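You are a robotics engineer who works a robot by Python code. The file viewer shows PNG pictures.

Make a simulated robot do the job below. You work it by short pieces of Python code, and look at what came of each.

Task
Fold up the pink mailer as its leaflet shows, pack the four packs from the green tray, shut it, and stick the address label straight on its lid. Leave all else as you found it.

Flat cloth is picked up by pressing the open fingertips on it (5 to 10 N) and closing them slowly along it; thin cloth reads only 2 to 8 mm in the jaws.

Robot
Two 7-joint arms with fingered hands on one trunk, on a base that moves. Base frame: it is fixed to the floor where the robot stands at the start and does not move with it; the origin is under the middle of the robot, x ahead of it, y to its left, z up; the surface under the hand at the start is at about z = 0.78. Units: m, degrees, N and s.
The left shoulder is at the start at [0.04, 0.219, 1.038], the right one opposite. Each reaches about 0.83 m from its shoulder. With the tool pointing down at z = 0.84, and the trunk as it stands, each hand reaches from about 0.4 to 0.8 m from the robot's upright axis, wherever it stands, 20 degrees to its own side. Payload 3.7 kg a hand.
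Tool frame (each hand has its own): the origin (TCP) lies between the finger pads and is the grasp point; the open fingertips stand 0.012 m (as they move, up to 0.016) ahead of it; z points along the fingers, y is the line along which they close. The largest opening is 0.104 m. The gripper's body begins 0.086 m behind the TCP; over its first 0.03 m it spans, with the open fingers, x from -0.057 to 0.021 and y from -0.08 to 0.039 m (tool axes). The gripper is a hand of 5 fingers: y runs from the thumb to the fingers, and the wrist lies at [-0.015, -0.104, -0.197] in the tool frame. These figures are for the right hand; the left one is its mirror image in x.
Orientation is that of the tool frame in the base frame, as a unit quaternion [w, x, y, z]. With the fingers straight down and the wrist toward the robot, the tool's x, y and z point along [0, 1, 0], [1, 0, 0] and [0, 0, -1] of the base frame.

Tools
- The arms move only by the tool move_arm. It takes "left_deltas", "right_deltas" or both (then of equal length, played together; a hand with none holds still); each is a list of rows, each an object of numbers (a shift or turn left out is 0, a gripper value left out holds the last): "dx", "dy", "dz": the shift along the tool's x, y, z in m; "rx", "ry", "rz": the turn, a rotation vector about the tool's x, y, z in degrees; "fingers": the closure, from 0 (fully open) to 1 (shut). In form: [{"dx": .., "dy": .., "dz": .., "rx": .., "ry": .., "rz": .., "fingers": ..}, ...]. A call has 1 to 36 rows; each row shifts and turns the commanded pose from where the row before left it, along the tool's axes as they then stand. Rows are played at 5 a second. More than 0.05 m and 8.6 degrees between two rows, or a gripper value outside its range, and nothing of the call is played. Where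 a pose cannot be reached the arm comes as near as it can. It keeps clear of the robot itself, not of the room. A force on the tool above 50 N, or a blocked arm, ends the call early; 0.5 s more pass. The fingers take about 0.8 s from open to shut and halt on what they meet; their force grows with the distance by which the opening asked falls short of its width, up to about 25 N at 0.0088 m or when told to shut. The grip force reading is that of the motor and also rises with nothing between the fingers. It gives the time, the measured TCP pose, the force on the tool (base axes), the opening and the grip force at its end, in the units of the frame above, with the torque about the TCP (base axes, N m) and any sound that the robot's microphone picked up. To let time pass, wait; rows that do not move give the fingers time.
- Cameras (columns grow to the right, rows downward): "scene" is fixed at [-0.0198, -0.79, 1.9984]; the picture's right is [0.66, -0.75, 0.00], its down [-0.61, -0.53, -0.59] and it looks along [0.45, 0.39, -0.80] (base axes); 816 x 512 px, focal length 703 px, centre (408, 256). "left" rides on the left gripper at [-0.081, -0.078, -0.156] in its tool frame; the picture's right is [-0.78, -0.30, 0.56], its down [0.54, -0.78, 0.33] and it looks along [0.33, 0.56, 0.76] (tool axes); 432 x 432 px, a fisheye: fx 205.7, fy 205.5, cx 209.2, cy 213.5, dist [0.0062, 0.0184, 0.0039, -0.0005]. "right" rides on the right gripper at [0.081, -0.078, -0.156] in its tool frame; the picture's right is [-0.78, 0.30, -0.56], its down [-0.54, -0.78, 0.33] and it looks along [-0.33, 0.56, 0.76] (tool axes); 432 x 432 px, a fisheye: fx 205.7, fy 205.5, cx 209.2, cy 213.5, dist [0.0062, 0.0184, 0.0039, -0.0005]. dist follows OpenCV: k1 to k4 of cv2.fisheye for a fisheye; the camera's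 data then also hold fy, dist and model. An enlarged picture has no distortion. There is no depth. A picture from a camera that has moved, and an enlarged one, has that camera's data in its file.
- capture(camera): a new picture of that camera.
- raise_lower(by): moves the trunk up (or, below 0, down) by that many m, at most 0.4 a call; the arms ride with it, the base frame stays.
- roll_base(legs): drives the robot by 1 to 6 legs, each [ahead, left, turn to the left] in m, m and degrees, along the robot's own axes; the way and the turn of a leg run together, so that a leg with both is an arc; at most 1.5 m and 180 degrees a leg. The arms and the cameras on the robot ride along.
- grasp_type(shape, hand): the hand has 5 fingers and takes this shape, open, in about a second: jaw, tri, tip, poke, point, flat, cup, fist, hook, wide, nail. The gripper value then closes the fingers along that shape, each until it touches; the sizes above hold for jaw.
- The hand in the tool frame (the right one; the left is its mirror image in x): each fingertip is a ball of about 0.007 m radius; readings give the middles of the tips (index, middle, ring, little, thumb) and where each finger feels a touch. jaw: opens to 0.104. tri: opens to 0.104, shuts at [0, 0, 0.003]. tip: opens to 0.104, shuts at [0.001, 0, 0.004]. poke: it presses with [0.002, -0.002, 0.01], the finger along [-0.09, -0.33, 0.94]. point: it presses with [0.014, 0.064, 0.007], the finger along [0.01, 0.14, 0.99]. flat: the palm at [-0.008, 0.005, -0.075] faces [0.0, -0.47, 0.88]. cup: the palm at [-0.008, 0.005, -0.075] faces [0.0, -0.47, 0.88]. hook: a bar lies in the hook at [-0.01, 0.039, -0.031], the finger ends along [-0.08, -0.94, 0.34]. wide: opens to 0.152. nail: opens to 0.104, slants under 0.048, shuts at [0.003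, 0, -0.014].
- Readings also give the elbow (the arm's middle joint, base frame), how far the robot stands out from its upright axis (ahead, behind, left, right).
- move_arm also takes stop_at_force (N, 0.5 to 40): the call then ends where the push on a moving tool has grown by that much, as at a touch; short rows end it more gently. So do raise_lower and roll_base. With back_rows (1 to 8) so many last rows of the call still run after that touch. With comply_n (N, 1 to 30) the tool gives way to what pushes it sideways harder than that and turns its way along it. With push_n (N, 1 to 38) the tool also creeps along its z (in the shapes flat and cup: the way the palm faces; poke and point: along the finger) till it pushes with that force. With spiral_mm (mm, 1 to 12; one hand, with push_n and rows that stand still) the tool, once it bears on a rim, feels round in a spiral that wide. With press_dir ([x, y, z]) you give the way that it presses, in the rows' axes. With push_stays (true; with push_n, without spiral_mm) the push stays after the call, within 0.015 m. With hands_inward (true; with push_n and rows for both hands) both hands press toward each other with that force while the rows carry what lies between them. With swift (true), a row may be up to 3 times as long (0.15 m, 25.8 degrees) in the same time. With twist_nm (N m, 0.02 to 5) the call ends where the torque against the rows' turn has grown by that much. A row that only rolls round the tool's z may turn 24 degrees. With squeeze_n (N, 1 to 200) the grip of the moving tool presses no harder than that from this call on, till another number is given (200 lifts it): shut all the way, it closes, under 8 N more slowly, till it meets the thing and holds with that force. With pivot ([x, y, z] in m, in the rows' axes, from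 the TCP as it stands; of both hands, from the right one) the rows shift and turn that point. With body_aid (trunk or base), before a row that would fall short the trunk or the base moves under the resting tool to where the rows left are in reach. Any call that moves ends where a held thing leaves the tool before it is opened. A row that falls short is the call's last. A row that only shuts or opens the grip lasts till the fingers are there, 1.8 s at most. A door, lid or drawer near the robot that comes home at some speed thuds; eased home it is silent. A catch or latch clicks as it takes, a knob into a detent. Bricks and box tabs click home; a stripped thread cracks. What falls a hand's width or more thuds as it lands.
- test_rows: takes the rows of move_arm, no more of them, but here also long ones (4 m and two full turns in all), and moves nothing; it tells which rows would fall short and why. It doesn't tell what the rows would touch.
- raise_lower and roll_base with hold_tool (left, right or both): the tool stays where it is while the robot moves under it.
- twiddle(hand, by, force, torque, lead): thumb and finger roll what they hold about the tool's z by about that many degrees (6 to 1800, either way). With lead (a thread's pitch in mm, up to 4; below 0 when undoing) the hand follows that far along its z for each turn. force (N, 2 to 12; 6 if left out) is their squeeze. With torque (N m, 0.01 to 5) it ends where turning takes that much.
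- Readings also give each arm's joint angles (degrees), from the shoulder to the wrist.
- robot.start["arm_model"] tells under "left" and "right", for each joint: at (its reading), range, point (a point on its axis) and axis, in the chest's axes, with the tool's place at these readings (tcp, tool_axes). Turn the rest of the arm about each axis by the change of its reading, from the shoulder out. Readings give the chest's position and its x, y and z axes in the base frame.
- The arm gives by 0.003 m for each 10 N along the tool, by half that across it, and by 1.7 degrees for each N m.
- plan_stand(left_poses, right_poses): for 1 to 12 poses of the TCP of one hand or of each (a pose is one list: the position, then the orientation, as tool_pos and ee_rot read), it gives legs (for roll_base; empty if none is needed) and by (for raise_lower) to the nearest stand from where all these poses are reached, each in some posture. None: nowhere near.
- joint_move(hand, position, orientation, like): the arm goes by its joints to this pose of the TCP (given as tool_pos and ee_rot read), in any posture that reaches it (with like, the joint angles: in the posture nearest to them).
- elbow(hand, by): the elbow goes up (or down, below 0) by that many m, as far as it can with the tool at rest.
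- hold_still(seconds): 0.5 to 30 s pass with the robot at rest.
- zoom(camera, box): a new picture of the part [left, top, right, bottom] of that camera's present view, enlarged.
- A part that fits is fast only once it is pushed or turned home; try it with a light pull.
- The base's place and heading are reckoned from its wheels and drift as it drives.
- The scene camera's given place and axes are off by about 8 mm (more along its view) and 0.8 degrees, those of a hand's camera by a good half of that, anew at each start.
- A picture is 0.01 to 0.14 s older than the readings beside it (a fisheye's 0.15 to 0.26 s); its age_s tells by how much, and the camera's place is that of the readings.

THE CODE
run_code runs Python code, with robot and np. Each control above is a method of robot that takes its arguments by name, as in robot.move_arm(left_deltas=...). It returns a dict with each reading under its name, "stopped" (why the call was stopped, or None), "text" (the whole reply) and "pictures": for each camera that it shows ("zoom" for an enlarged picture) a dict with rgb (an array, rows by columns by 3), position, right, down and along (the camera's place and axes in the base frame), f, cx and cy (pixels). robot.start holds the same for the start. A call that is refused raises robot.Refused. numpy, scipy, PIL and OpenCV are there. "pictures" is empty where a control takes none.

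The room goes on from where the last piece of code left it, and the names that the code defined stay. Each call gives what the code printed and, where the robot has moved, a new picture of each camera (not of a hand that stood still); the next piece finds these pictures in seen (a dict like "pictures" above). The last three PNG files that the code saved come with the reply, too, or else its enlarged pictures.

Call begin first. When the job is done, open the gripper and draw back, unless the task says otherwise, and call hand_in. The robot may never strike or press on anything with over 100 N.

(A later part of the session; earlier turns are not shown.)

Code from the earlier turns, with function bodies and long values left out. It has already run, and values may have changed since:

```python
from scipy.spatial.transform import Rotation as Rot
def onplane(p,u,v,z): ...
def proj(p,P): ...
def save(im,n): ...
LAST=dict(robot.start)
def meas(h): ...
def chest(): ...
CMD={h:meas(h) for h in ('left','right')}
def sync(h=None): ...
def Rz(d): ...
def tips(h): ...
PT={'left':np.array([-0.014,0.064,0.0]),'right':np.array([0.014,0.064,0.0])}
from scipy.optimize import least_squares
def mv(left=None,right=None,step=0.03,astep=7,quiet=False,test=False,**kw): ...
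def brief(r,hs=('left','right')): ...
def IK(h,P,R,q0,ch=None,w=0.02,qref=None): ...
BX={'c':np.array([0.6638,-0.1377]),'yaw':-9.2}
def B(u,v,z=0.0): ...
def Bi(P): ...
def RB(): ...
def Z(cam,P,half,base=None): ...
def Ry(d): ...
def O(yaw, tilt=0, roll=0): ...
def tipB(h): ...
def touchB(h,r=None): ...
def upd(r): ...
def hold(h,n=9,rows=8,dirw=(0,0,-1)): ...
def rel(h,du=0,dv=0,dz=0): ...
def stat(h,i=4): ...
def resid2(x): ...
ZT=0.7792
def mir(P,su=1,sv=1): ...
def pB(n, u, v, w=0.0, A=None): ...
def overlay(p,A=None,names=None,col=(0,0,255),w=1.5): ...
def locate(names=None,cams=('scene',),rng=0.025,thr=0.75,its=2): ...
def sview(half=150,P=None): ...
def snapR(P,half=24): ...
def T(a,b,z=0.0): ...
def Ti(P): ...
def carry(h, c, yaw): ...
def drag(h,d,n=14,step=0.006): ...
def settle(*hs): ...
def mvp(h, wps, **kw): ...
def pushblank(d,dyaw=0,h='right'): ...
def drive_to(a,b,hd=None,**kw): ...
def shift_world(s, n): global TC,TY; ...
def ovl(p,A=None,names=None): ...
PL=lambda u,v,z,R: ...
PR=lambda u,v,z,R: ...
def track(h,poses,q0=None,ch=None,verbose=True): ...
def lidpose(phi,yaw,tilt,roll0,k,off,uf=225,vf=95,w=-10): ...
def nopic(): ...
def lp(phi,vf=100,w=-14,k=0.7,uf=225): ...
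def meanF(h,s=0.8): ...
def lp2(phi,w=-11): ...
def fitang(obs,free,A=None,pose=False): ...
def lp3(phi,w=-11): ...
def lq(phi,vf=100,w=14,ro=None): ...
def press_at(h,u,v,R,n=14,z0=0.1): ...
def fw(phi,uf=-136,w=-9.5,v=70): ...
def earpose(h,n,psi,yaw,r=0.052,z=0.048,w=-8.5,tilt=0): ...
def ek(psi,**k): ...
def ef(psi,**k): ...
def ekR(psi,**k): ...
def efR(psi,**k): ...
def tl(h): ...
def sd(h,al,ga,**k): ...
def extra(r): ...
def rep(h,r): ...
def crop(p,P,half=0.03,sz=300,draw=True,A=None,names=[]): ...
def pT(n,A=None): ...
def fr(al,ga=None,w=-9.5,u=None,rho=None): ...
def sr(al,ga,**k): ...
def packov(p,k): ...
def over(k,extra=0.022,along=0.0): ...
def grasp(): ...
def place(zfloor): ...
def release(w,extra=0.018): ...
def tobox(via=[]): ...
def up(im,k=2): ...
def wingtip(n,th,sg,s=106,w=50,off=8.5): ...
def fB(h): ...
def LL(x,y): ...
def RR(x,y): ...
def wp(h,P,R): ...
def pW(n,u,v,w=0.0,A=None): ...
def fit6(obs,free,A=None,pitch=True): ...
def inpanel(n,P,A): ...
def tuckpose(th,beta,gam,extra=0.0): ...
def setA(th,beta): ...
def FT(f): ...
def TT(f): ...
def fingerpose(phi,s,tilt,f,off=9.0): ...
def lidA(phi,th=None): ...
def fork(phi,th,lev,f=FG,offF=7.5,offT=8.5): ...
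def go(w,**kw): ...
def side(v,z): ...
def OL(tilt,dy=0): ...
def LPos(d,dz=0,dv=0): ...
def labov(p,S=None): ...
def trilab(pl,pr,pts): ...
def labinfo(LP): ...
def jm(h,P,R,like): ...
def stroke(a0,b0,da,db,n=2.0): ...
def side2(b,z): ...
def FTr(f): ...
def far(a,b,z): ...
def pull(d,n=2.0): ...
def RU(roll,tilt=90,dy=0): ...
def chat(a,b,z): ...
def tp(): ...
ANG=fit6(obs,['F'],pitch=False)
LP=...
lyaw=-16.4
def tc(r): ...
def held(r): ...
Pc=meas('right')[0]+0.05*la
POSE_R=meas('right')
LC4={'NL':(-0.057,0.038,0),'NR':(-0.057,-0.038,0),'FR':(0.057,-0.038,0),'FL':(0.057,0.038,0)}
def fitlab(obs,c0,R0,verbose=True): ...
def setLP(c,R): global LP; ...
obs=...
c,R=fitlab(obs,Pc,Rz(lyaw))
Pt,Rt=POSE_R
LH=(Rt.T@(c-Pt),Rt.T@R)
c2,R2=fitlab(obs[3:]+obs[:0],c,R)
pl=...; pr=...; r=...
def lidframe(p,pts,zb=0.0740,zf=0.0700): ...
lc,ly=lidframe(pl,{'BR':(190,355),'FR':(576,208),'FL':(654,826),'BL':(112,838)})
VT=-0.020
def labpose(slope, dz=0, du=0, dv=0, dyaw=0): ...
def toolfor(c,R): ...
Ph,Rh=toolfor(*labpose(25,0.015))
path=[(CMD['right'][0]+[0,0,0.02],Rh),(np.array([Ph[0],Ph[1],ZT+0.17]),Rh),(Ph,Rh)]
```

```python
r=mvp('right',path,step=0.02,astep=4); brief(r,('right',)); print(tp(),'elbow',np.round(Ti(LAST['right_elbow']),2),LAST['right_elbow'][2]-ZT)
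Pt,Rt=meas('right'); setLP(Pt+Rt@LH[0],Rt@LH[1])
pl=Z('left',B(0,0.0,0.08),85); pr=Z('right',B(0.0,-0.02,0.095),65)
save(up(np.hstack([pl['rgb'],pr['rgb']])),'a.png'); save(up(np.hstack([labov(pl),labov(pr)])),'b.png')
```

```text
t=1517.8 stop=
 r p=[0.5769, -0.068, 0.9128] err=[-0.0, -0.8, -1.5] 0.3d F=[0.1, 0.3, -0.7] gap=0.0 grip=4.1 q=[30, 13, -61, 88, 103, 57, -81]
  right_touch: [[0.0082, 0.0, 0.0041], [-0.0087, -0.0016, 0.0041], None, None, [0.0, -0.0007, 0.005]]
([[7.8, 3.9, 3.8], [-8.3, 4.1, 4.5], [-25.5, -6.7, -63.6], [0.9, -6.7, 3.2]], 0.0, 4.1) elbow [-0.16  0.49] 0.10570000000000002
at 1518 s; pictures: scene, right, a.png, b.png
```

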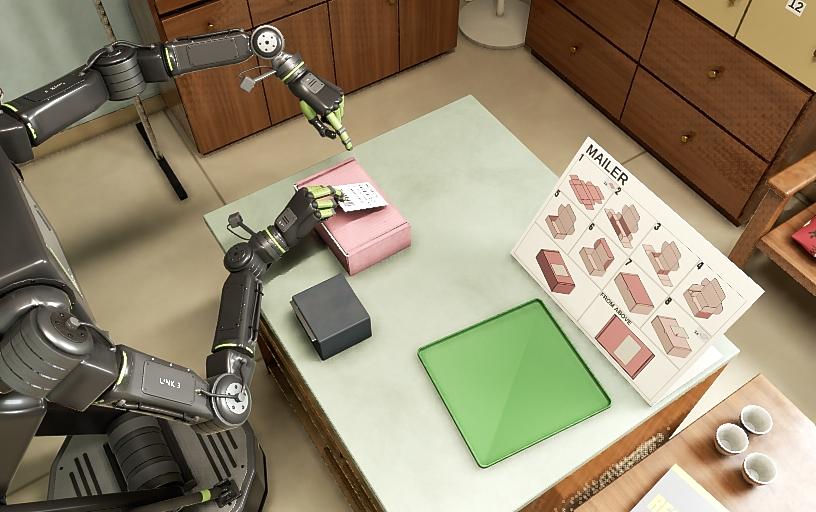

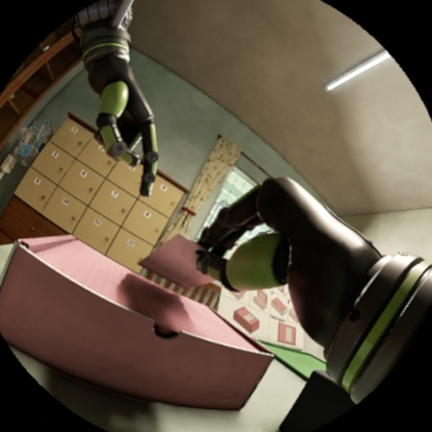

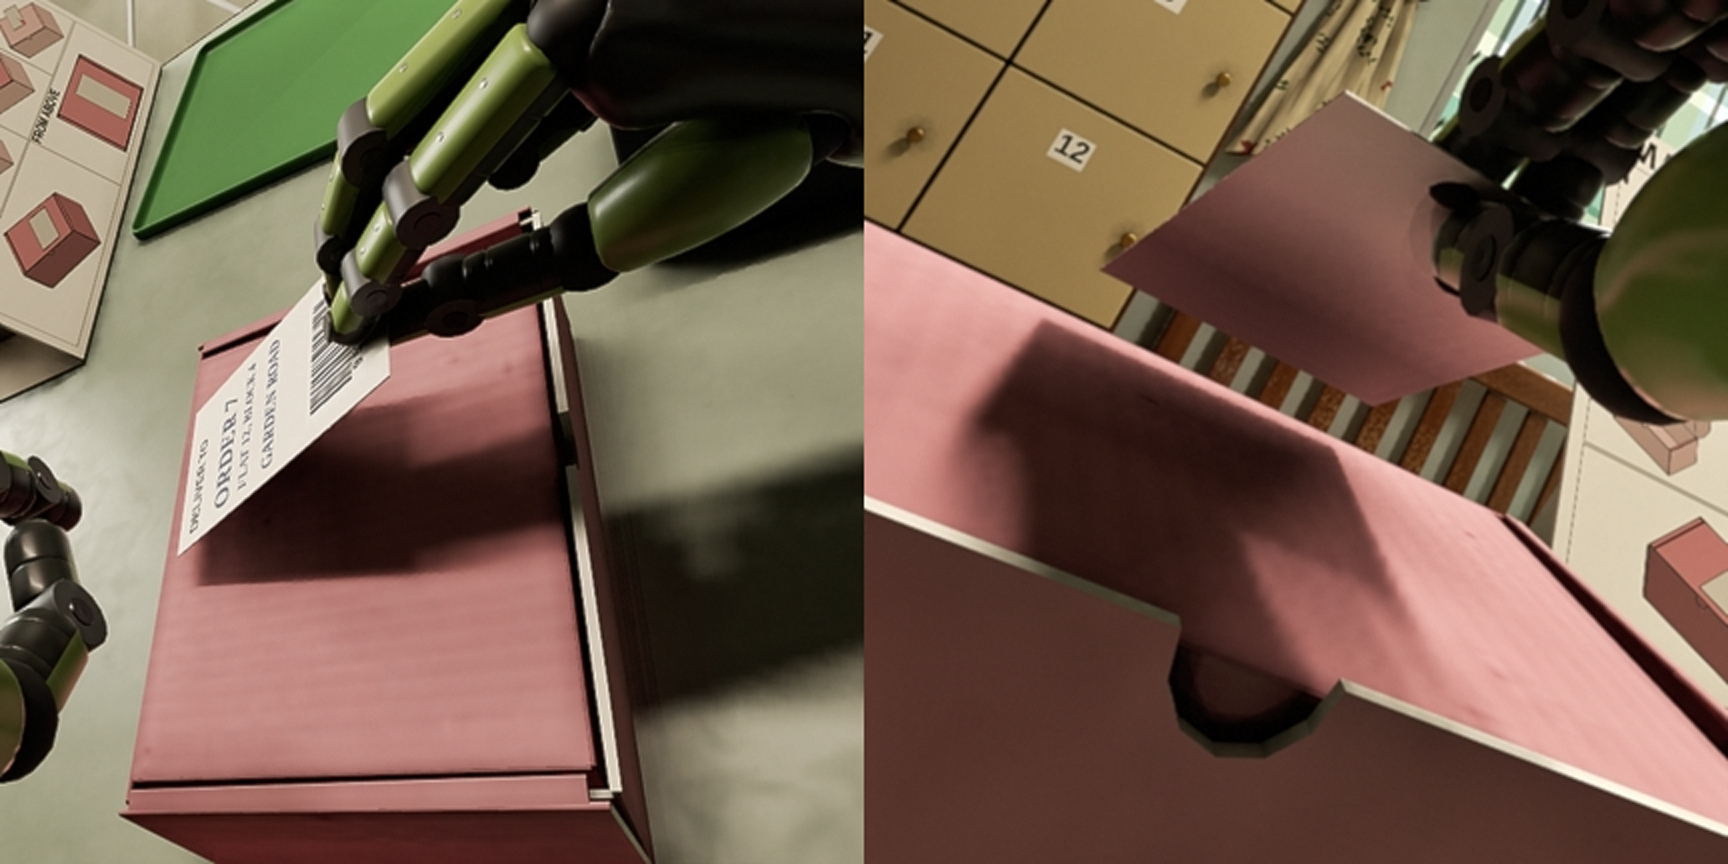

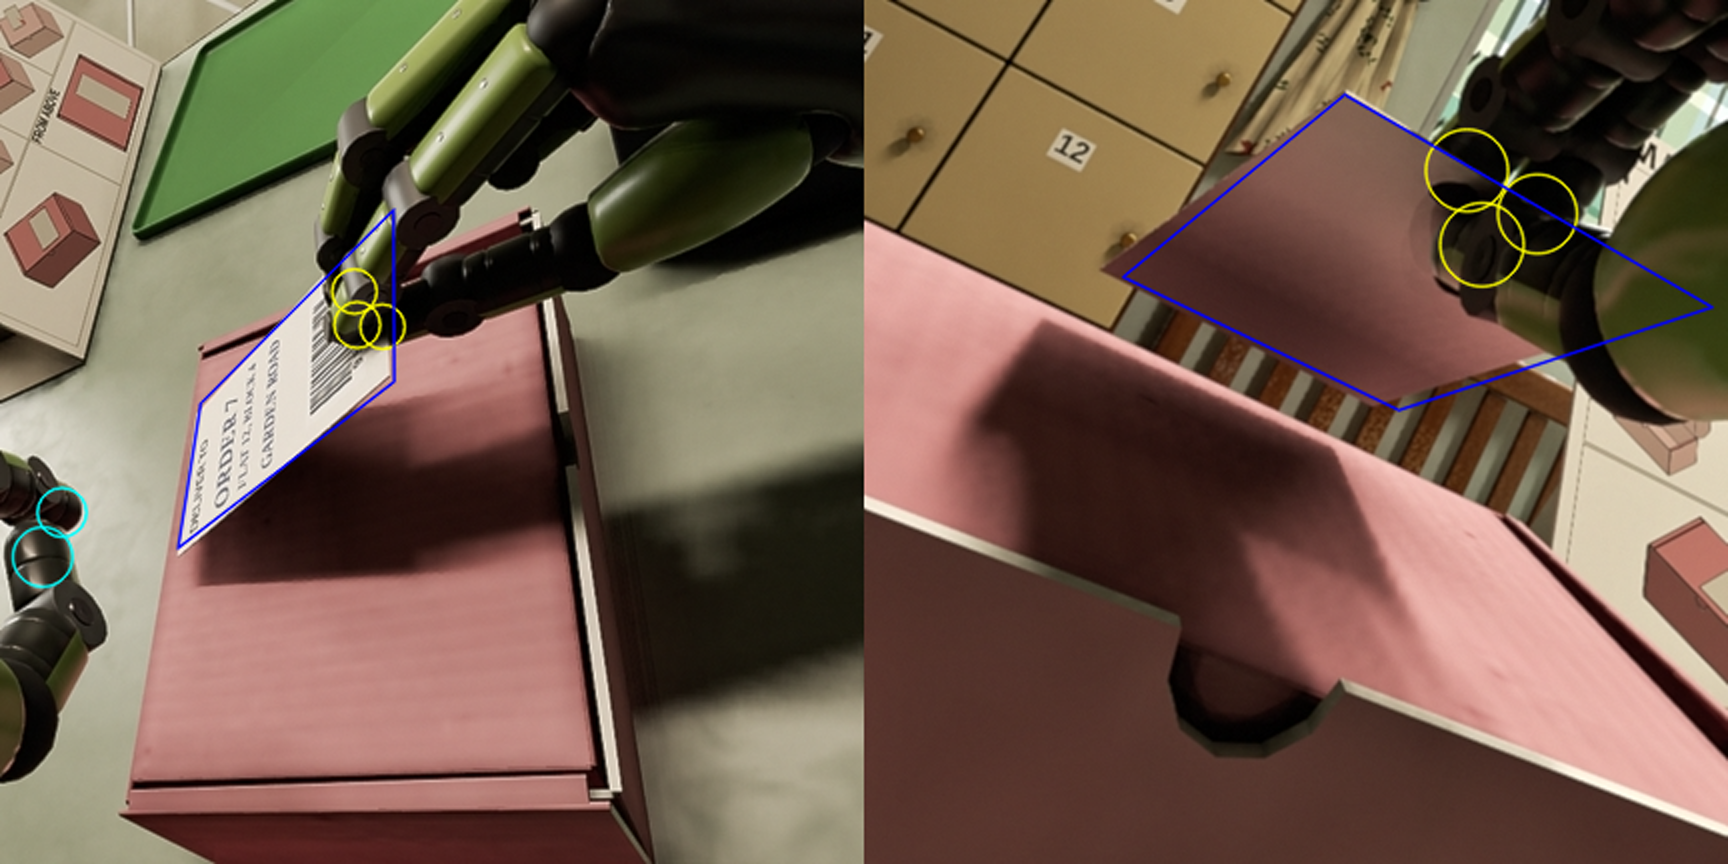

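```python
obs=[(pl,'NL',*LL(389,376)),(pl,'FL',*LL(178,556)),(pl,'FR',*LL(197,413)),(pr,'NL',*RR(1347,92)),(pr,'FL',*RR(1101,269)),(pr,'FR',*RR(1380,404))]
c,R=fitlab(obs,Pt+Rt@LH[0],Rt@LH[1]); cr,Rr_=fitlab(obs[3:],c,R)
LH=(Rt.T@(c-Pt),Rt.T@R); print('TCP in label',np.round(R.T@(Pt-c)*1000,1),'far edge',np.round(Bi(c+R@[0.057,0,0])*1000,1))
lidframe(pl,{'BR':(200,358),'FR':(531,236),'FL':(595,766),'BL':(133,780)})
Ph,Rh=toolfor(*labpose(24,0.004)); print(np.round(Bi(Ph),4),np.round(Rh[:,2],3))
r=mvp('right',[(Ph,Rh)],step=0.004,astep=1); brief(r,('right',))
Pt,Rt=meas('right'); setLP(Pt+Rt@LH[0],Rt@LH[1])
pl=Z('left',B(0,-0.01,0.09),55); pr=Z('right',B(0.0,-0.02,0.09),60)
save(up(np.hstack([pl['rgb'],pr['rgb']])),'a.png'); ps=Z('scene',B(0,0,0.075),90); save(ps['rgb'],'b.png')
print({k:(np.round(proj(pl,P)[0]*2),np.round(proj(pr,P)[0]*2+[864,0])) for k,P in LP.items()})
```

```text
res [0.5, 0.6, 0.1, 0.5, -0.5, 0.5, 0.5, -0.7, 1.1, 0.3, -0.1, 0.1] centre(box) [  7.1 -18.8 111.8] yaw/pitch(nose-down+)/roll [ 2.48 25.76  0.33]
res [0.0, -0.0, 0.0, -0.0, 0.0, -0.0] centre(box) [  2.5 -17.4 111.3] yaw/pitch(nose-down+)/roll [ 2.62 24.76  0.08]
TCP in label [-51.7   2.4  -0.7] far edge [ 58.4 -16.6  87. ]
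BR [  73.4 -107.5   74. ]
FR [ -74.1 -104.2   70. ]
FL [-72.7 105.4  70. ]
BL [ 71.6 105.3  74. ]
lid size [0.1459 0.2112] yaw -16.15 -15.41 centre [ 0.6196 -0.0609  0.8512]
[-0.0426 -0.0176  0.1213] [ 0.919 -0.255 -0.302]
t=1519.9 stop=
 r p=[0.5741, -0.067, 0.9016] err=[-0.4, -0.6, 1.1] 0.3d F=[0.7, 0.4, -0.6] gap=0.0 grip=4.1 q=[30, 11, -62, 84, 97, 60, -77]
  right_touch: [[0.0092, -0.0011, 0.0043], [-0.009, -0.0003, 0.0041], None, None, [-0.0001, -0.0014, 0.0049]]
{'NL': (array([501., 422.]), array([1350.,   94.])), 'NR': (array([497., 132.]), array([1747.,  334.])), 'FR': (array([164., 440.]), array([1381.,  457.])), 'FL': (array([127., 683.]), array([1072.,  305.]))}
at 1520 s; pictures: scene, right, a.png, b.png
```

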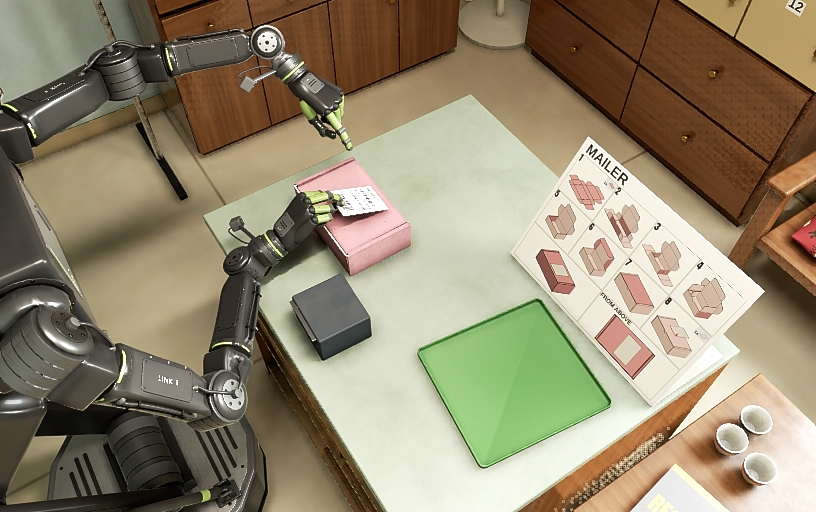

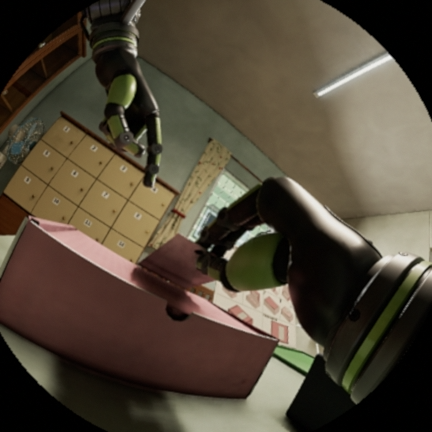

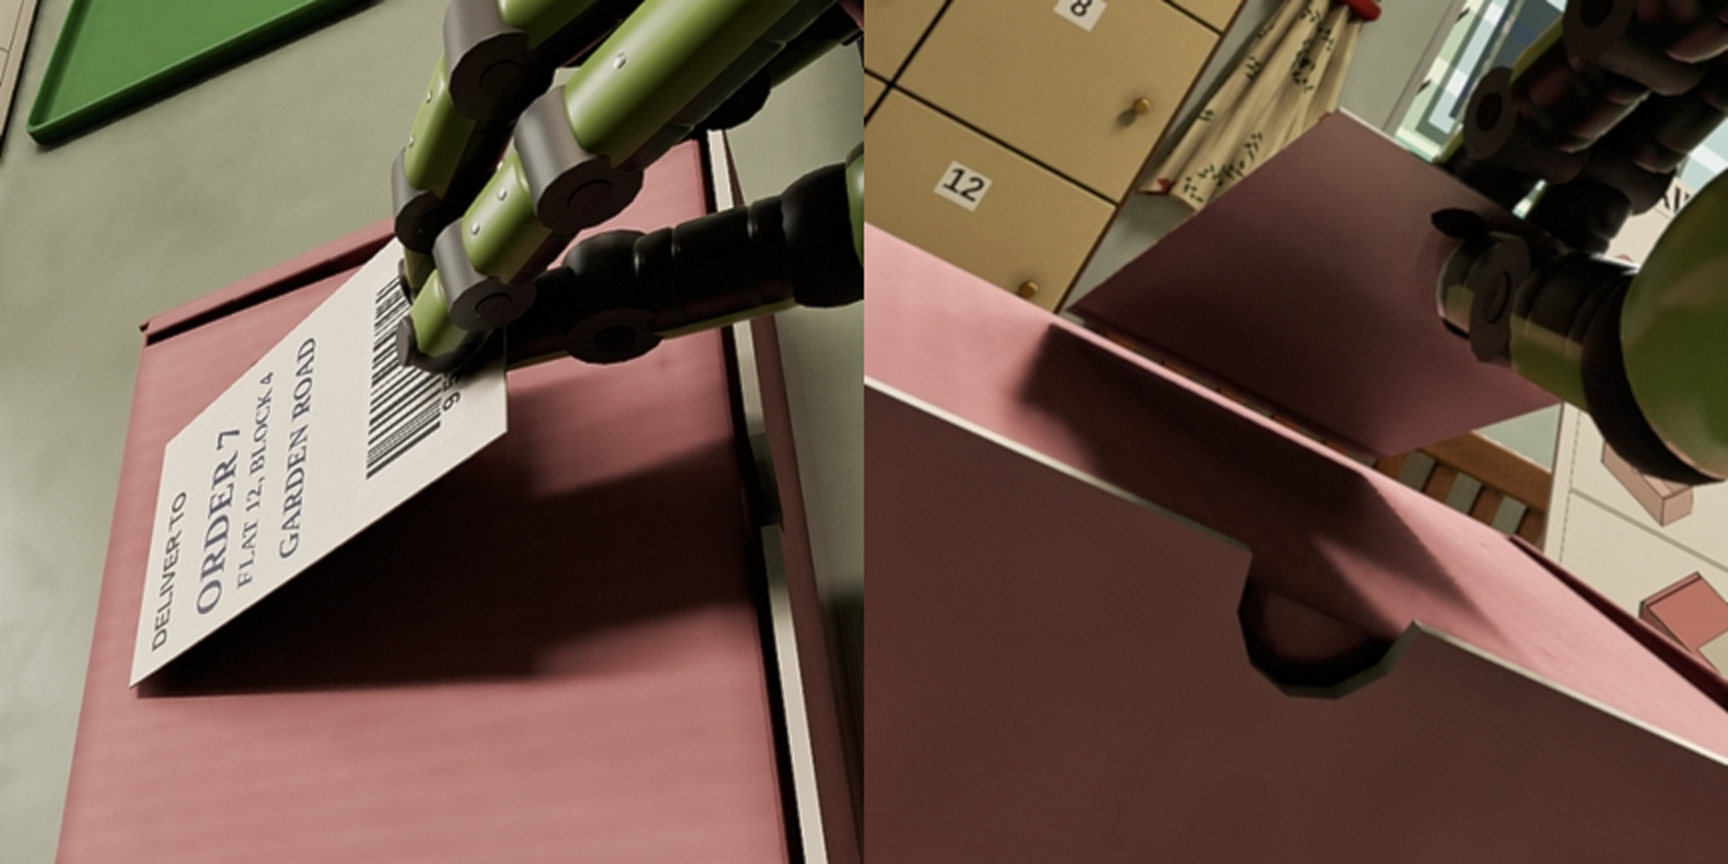

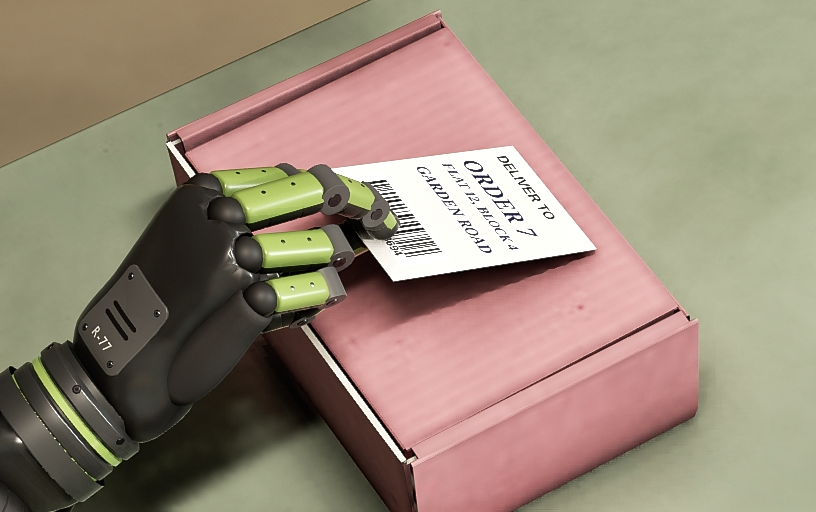

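```python
obs=[(pl,'NL',*LL(507,432)),(pl,'FL',*LL(130,687)),(pl,'FR',*LL(166,445)),(pr,'NL',*RR(1338,108)),(pr,'FL',*RR(1066,310)),(pr,'FR',*RR(1380,457))]
c,R=fitlab(obs,Pt+Rt@LH[0],Rt@LH[1])
LH=(Rt.T@(c-Pt),Rt.T@R); TL=R.T@(Pt-c); print('TCP in label',np.round(TL*1000,1),'far edge',np.round(Bi(c+R@[0.057,0,0])*1000,1))
print('lid back edge',[np.round(Bi(onplane(pl,*LL(*q),ZT+0.074))*1000,1) for q in((143,346),(55,860))])
Ph,Rh=toolfor(*labpose(25,0.0))
path=[(Ph,Rh)]
for s in (22,19,16.5):
    cc,RR_=labpose(s); path.append((cc+RR_@TL,Rh))
print([np.round(Bi(p[0])*1000,1).tolist() for p in path])
r=mv(right=path,step=0.002,astep=1,stop_at_force=4); settle('right'); print(tp(),np.round(Bi(meas('right')[0])*1000,1),fB('right'))
pl=Z('left',B(0,-0.01,0.085),55); ps=Z('scene',B(0,0,0.075),90); pr=Z('right',B(-0.03,-0.02,0.085),60)
save(up(np.hstack([pl['rgb'],pr['rgb']])),'a.png'); save(ps['rgb'],'b.png')
```

```text
res [0.3, 0.1, -0.1, 0.0, -0.4, -0.6, 0.1, -0.3, 0.1, 0.1, -0.6, 0.4] centre(box) [  4.6 -20.3 100.7] yaw/pitch(nose-down+)/roll [-0.42 23.27 -0.71]
TCP in label [-52.    1.6   1.2] far edge [ 56.9 -20.7  78.2]
lid back edge [array([  73.3, -106.7,   74. ]), array([73.7, 58.5, 74. ])]
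[[-41.3, -18.4, 121.0], [-43.6, -18.4, 115.8], [-45.7, -18.4, 110.5], [-47.2, -18.4, 105.9]]
t=1522.5 stop=
 r p=[0.5697, -0.0653, 0.8863] err=[-0.1, 0.6, 1.2] 0.6d F=[0.2, 0.1, 0.4] gap=0.0 grip=4.2 q=[28, 11, -62, 83, 97, 60, -76]
  right_touch: [[0.0084, -0.0017, 0.0037], [-0.0078, -0.0001, 0.0037], None, None, [0.0007, -0.0013, 0.0034]]
([[8.4, 3.4, 4.0], [-8.0, 3.9, 4.2], [-25.5, -6.7, -63.6], [-0.6, -7.1, 3.4]], 0.0, 4.2) [-47.4 -17.8 107.2] [0.3, -0.3, 0.0]
at 1523 s; pictures: scene, right, a.png, b.png
```

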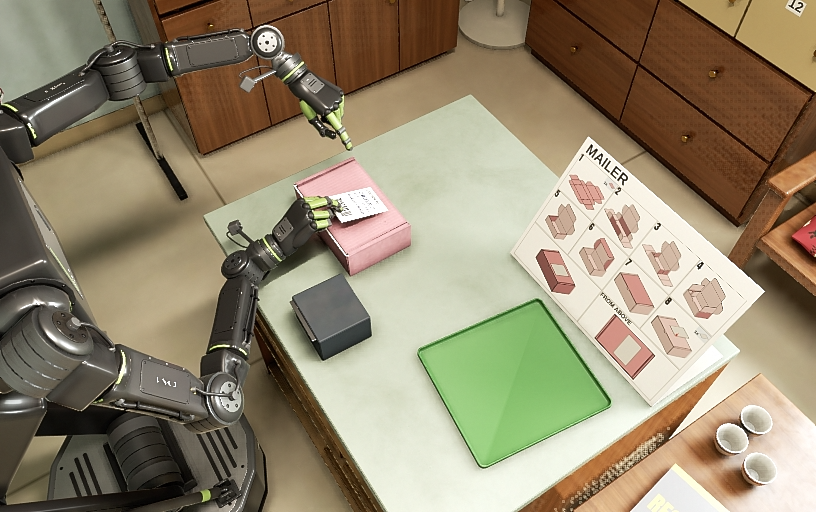

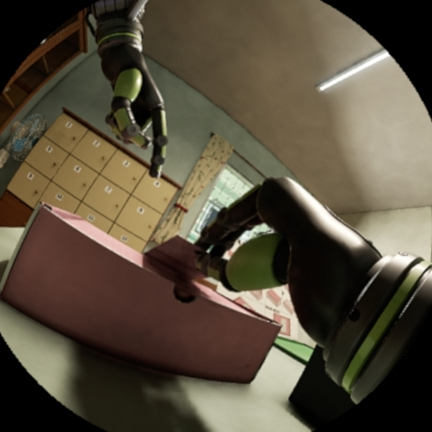

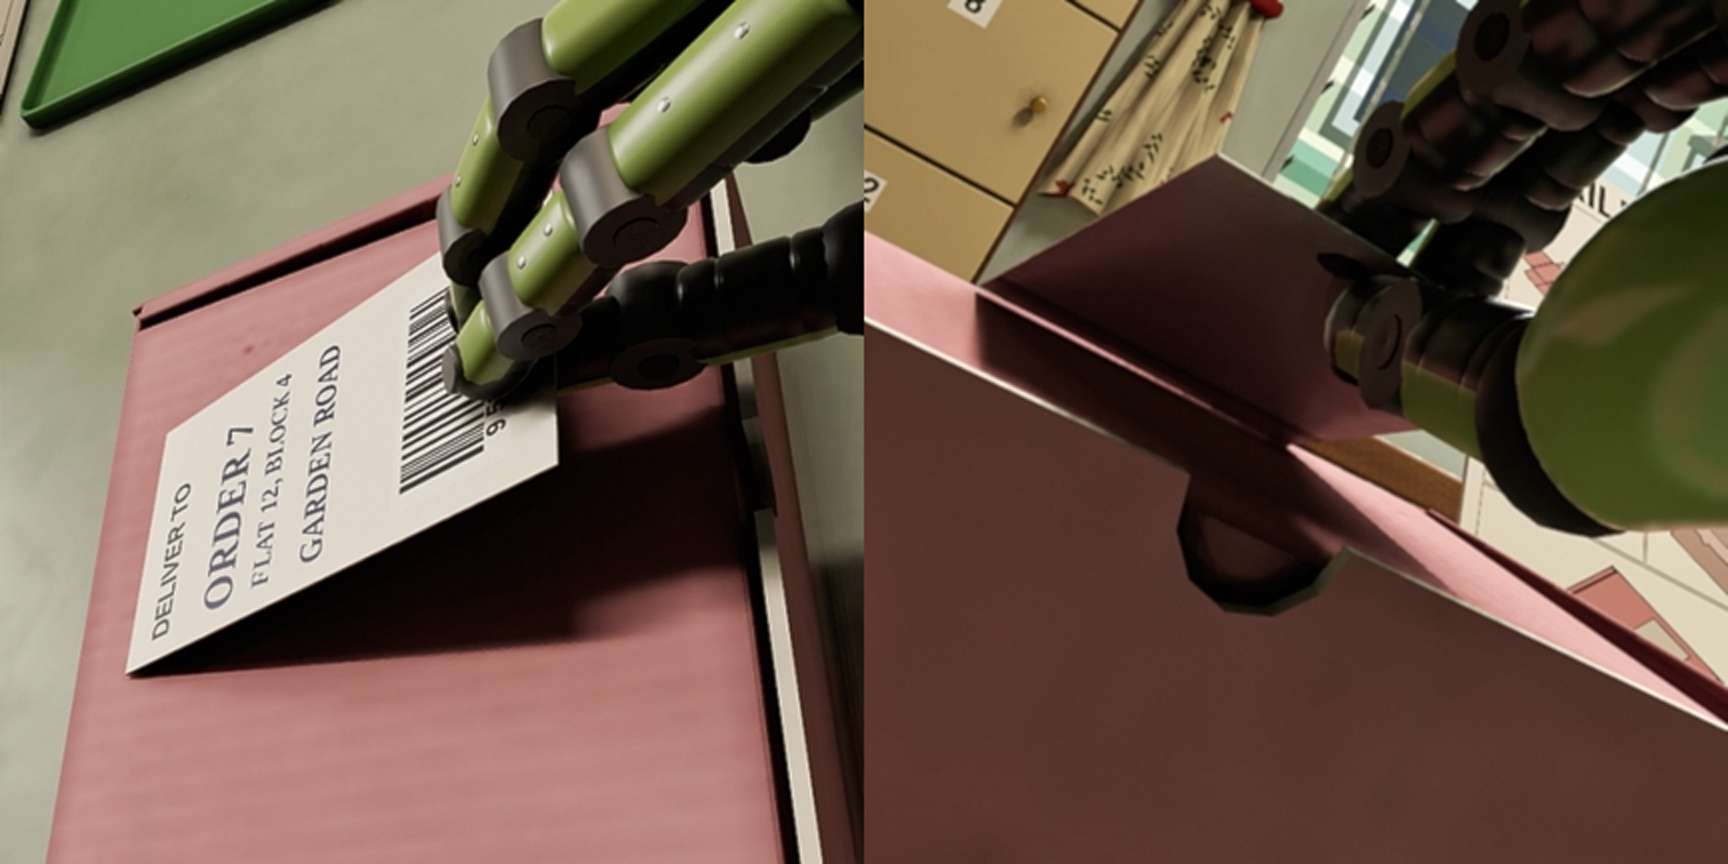

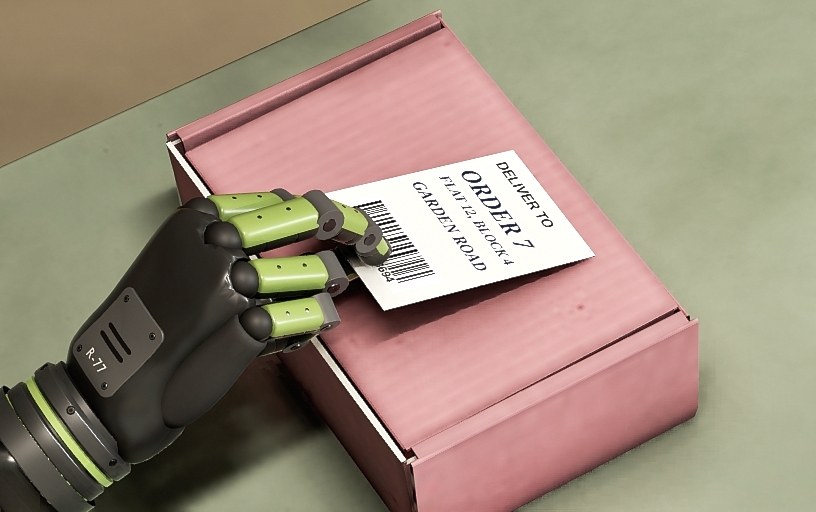

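```python
def edge(p,a_,b_,z):
    A_=Bi(onplane(p,*a_,ZT+z)); B_=Bi(onplane(p,*b_,ZT+z)); d=B_-A_
    print(np.round(A_*1000,1),np.round(B_*1000,1),'angle',round(np.degrees(np.arctan2(-d[0],d[1])),2))
edge(pl,LL(167,433),LL(126,674),0.0742); edge(pl,LL(135,332),LL(46,860),0.0742)
edge(ps,(595,256),(514,151),0.0742); edge(ps,(680,310),(444,29),0.0742)
obs=[(pl,'NL',*LL(558,464)),(pl,'FL',*LL(126,674)),(pl,'FR',*LL(167,433)),(pr,'NL',*RR(1219,153))]
c,R=fitlab(obs,*labpose(17))
path=[]
for s in (14.5,12.5):
    cc,RR_=labpose(s); path.append((cc+RR_@TL,Rh))
print([np.round(Bi(p[0])*1000,1).tolist() for p in path])
r=mv(right=path,step=0.0012,astep=1,stop_at_force=3); settle('right'); print(tp(),np.round(Bi(meas('right')[0])*1000,1),fB('right'))
pl=Z('left',B(0,-0.01,0.085),55); ps=Z('scene',B(-0.1,0,0.075),130); pr=Z('right',B(-0.06,-0.02,0.08),70)
save(up(np.hstack([pl['rgb'],pr['rgb']])),'a.png'); save(ps['rgb'],'b.png')
```

```text
[ 56.8 -60.2  74.2] [58.6 15.6 74.2] angle -1.36
[  73.3 -105.8   74.2] [73.4 62.6 74.2] angle -0.01
[ 57.  -55.4  74.2] [58.7 20.8 74.2] angle -1.25
[  73.  -103.8   74.2] [ 70.7 108.   74.2] angle 0.61
res [-0.0, 0.5, 0.0, -0.1, -0.0, 0.0, 0.6, -0.1] centre(box) [  2.5 -21.   90.6] yaw/pitch(nose-down+)/roll [-0.89 16.02  0.42]
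[[-48.3, -18.4, 102.3], [-49.2, -18.4, 98.6]]
t=1525.2 stop=
 r p=[0.5673, -0.0659, 0.877] err=[-0.6, -0.5, -0.8] 0.4d F=[0.2, 0.2, -0.1] gap=0.0 grip=4.0 q=[28, 10, -62, 82, 97, 60, -76]
  right_touch: [[0.0089, -0.0012, 0.0062], [-0.0076, -0.0012, 0.0047], None, None, [0.0004, -0.0012, 0.0012]]
([[8.4, 3.4, 4.0], [-8.0, 3.9, 4.2], [-25.5, -6.7, -63.6], [1.6, -7.2, 3.8]], 0.0, 3.8) [-49.6 -19.   97.7] [0.8, 0.1, 0.5]
at 1526 s; pictures: scene, right, a.png, b.png
```

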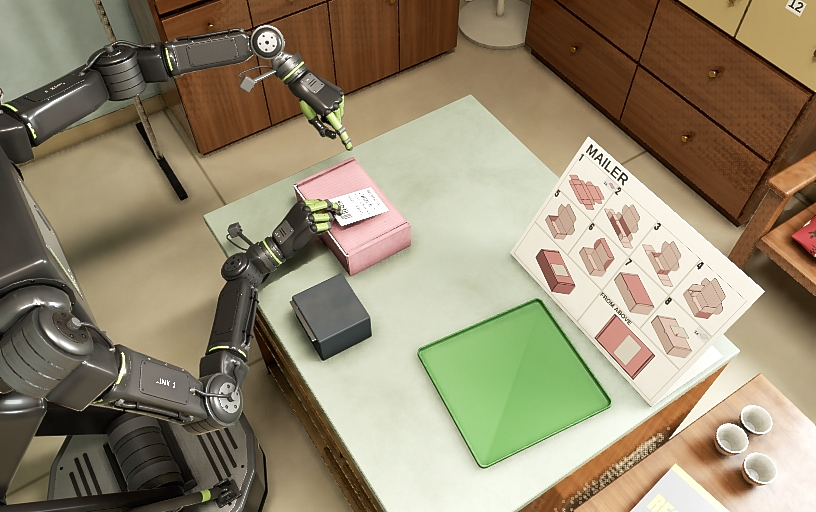

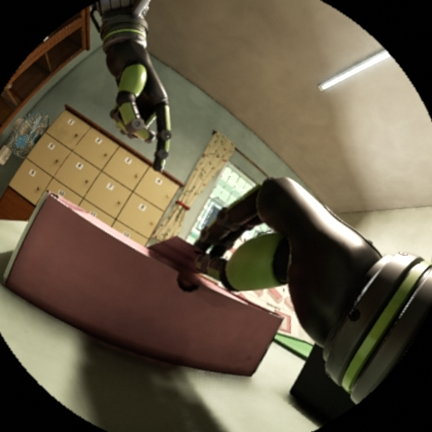

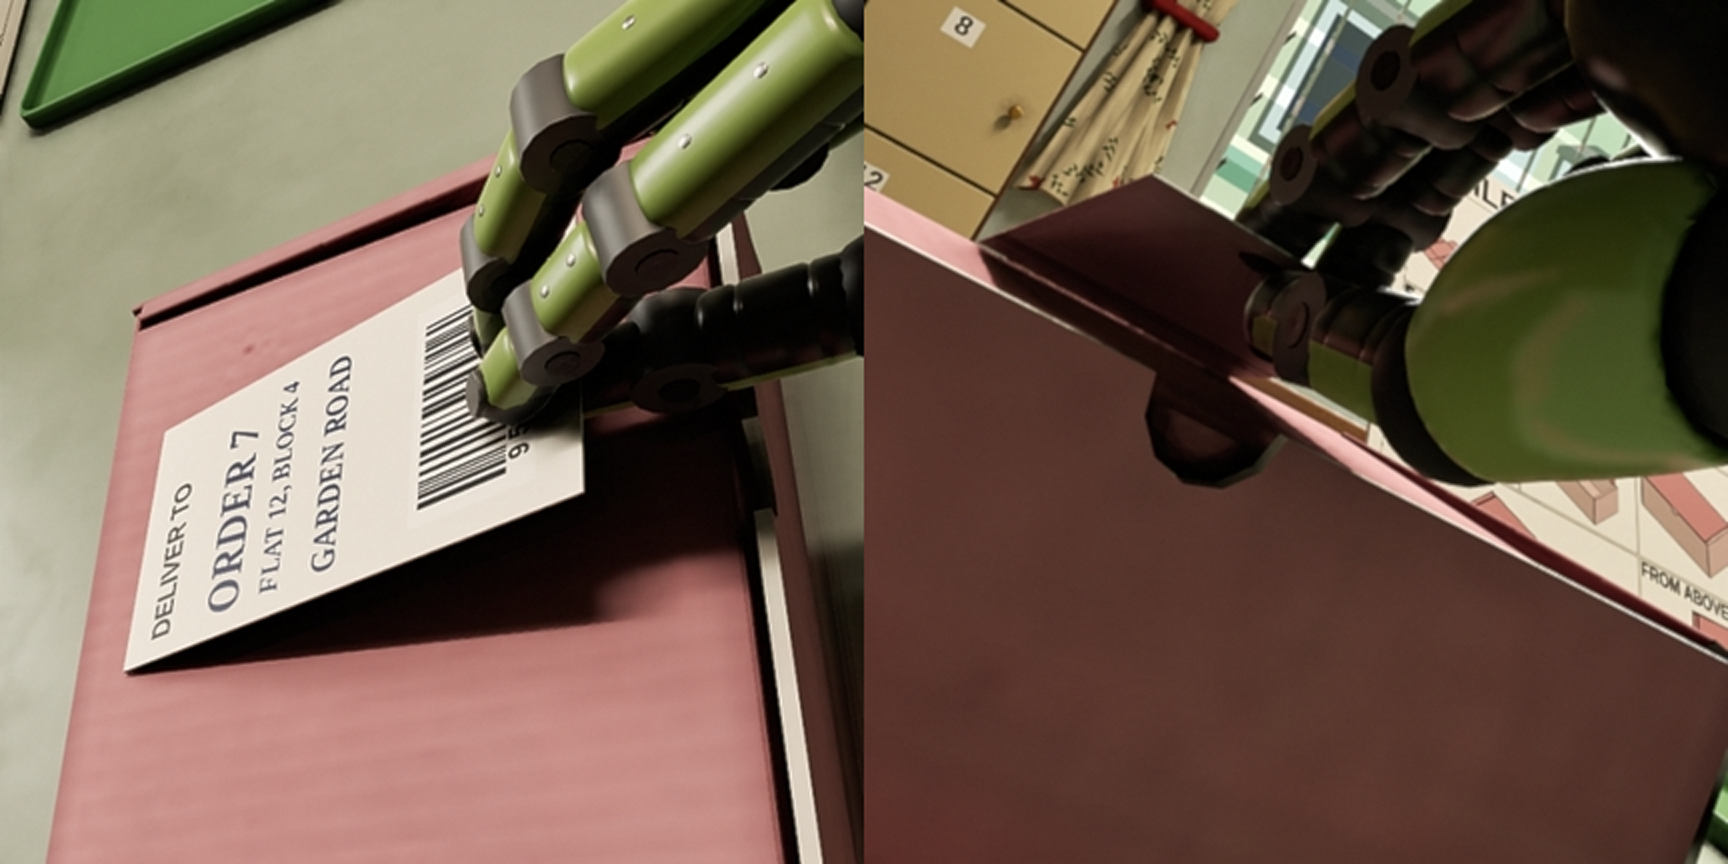

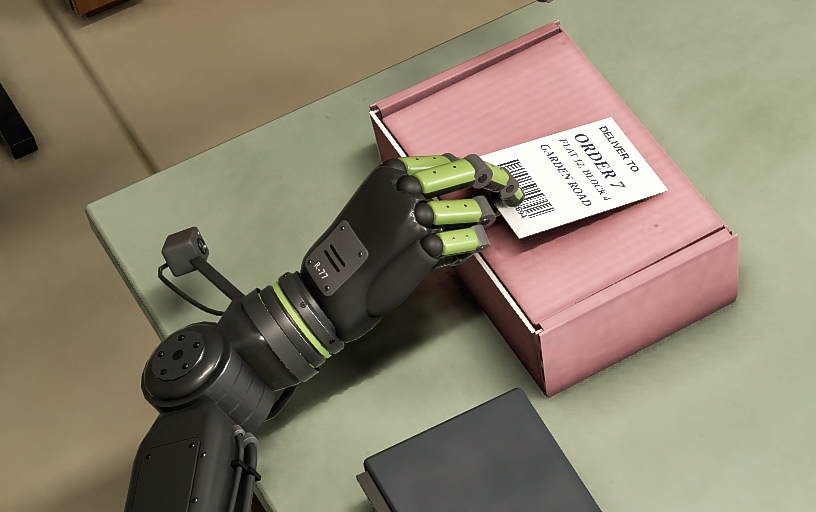

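```python
edge(pl,LL(165,432),LL(124,671),0.0742)
piv=B(0.0,-0.021,0.085); P_,R_=CMD['right']; Q=Rz(1.4)
r=mv(right=[(piv+Q@(P_-piv),Q@R_)],step=0.001,astep=0.4,quiet=True); upd(robot.hold_still(seconds=0.5)); print(tp(),np.round(Bi(meas('right')[0])*1000,1),fB('right'))
pl=Z('left',B(0.01,-0.02,0.08),45); ps=Z('scene',B(0.01,0,0.075),72)
save(up(pl['rgb']),'a.png'); save(up(ps['rgb']),'b.png')
```

```text
[ 57.6 -61.   74.2] [59.4 14.4 74.2] angle -1.38
([[8.5, 4.7, 4.3], [-9.5, 3.9, 3.6], [-25.5, -6.7, -63.6], [1.6, -7.2, 3.8]], 0.0, 4.3) [-48.7 -19.5  97.8] [0.4, 0.1, -0.1]
at 1527 s; pictures: scene, a.png, b.png
```

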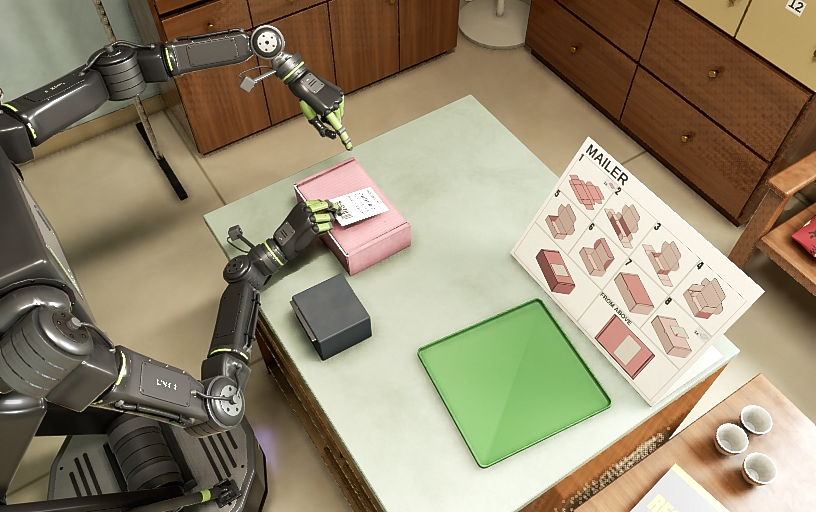

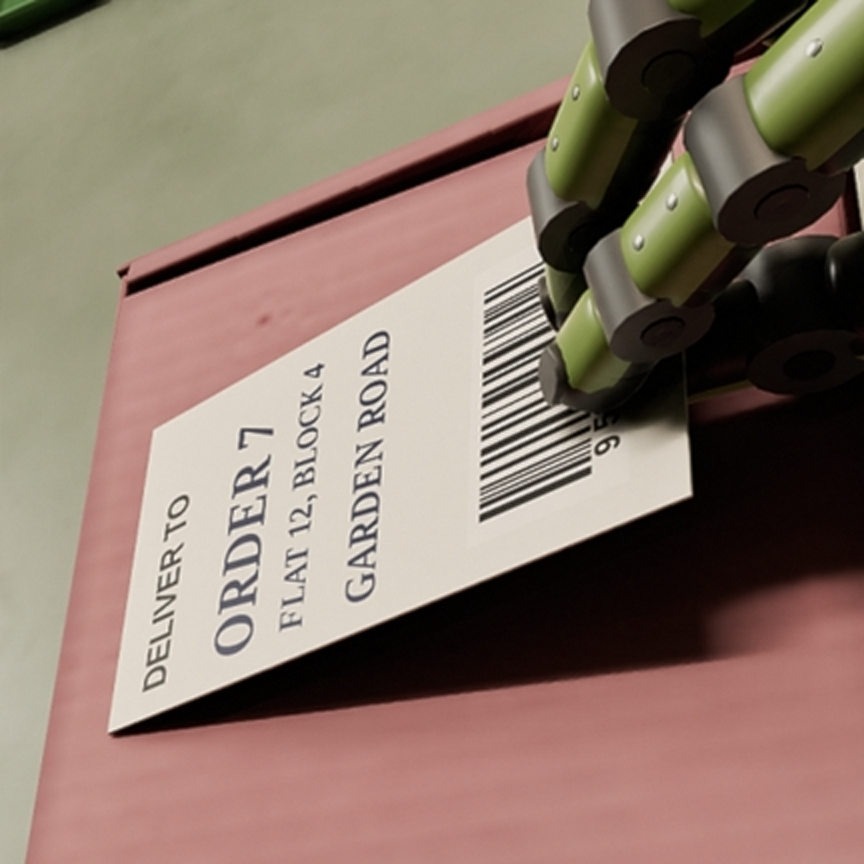

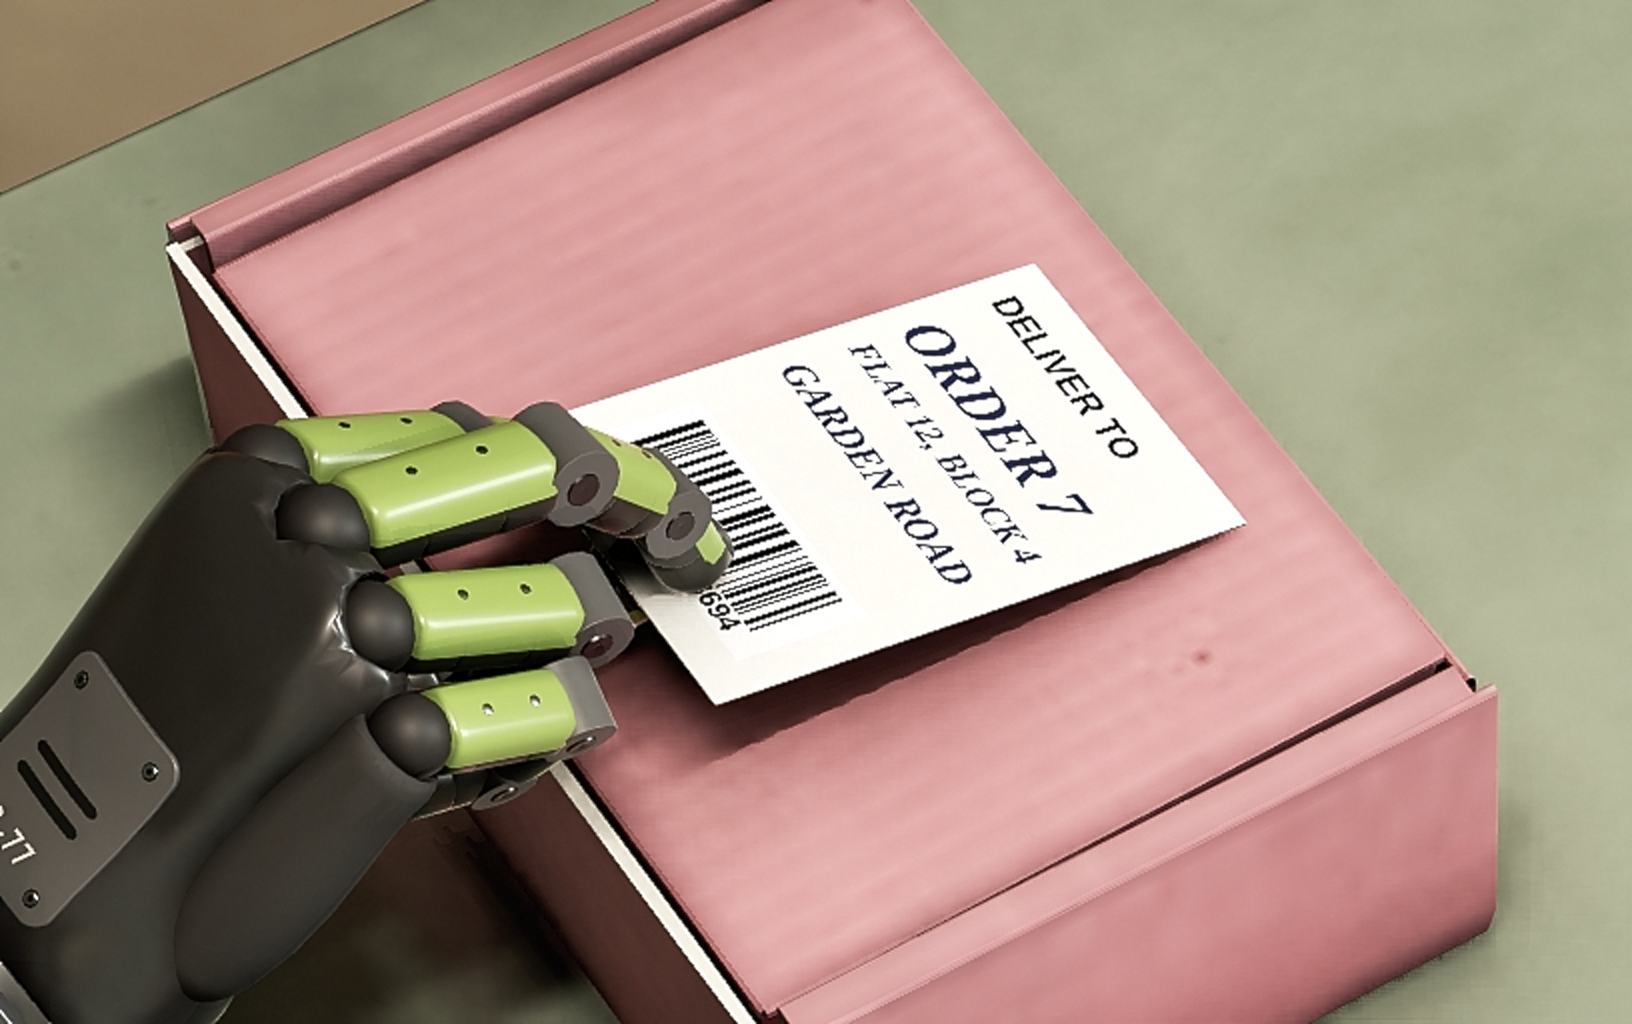

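```python
edge(pl,LL(153,430),LL(108,732),0.0742); edge(pl,LL(122,300),LL(25,862),0.0742)
edge(ps,LL(1246,523),LL(1034,264),0.0742); edge(ps,LL(1448,655),LL(912,2),0.0742)
Rp=O(-80,12)
Pp=B(0.047,-0.016,0.0745+0.0025+0.007)
print(PT['left'])
pp=[wp('left',B(0.047,0.0,0.125),Rp),wp('left',Pp+[0,0,0.012],Rp),wp('left',Pp,Rp)]
track('left',pp)
P_,R_=pp[-1]; print(np.round([Bi(P_+R_@np.array(t)) for t in LAST['left_fingertips']],3))
```

```text
[ 58.7 -59.8  74.2] [58.8 15.9 74.2] angle -0.09
[  72.8 -105.    74.2] [73.5 41.3 74.2] angle -0.26
[ 59.  -55.   74.2] [58.7 21.4 74.2] angle 0.2
[  73.7 -101.8   74.2] [73.7 93.1 74.2] angle -0.0
[-0.014  0.064  0.   ]
[ 75   6 -46  20  93 -75 -79] err 26 mm 1 d elbow [-0.28  0.23  0.3 ] wrist [0.01 0.2  0.28]
[ 72   4 -39  20  85 -73 -80] err 31 mm 1 d elbow [-0.29  0.22  0.29] wrist [0.   0.19 0.26]
[ 70   4 -36  20  82 -73 -81] err 33 mm 1 d elbow [-0.29  0.22  0.28] wrist [0.   0.19 0.25]
[[ 0.046 -0.015  0.084]
 [ 0.057  0.068  0.125]
 [ 0.069  0.074  0.13 ]
 [ 0.083  0.077  0.134]
 [ 0.036  0.02   0.103]]
at 1527 s; pictures: none, as the robot has not moved
```

```python
best=None
for hd in (-62,-55,-48):
    Rp=O(hd,13)
    pp=[wp('left',B(0.045,0.005,0.13),Rp),wp('left',Pp+[0,0,0.010],Rp),wp('left',Pp-[0,0,0.003],Rp)]
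    o=track('left',pp,verbose=False); print(hd,np.round(o[-1][0]).astype(int),round(o[-1][1]*1000,1))
    if best is None and o[-1][1]<0.0005 and o[-1][0][3]>33: best=(hd,Rp,pp)
if best:
    hd,Rp,pp=best; print('use',hd)
    r=mvp('left',pp[:2],step=0.015,astep=4); brief(r,('left',)); print(np.round(Bi(tips('left')[0])*1000,1),tp())
    pl=Z('left',B(0.02,-0.02,0.08),75); ps=Z('scene',B(0.0,0.01,0.09),95)
    save(up(pl['rgb']),'a.png'); save(up(ps['rgb']),'b.png')
```

```text
-62 [ 61  11 -41  42  79 -60 -55] 0.0
-55 [ 58  15 -46  54  75 -54 -39] 0.0
-48 [ 57  19 -51  63  67 -49 -23] 0.0
use -62
t=1529.4 stop=
 l p=[0.6611, -0.0252, 0.8597] err=[0.0, 0.0, 0.0] 0.0d F=[0.3, 0.7, -0.7] gap=0.0 grip=0.1 q=[73, 18, -76, 44, 111, -48, -54]
  right_touch: [[0.0093, -0.0006, 0.0049], [-0.0087, -0.0009, 0.0034], None, None, [0.0007, -0.0008, 0.0017]]
[ 45.8 -15.4  94.5] ([[8.5, 4.7, 4.3], [-9.5, 3.9, 3.6], [-25.5, -6.7, -63.6], [1.6, -7.2, 3.8]], 0.0, 4.0)
at 1530 s; pictures: scene, left, a.png, b.png
```

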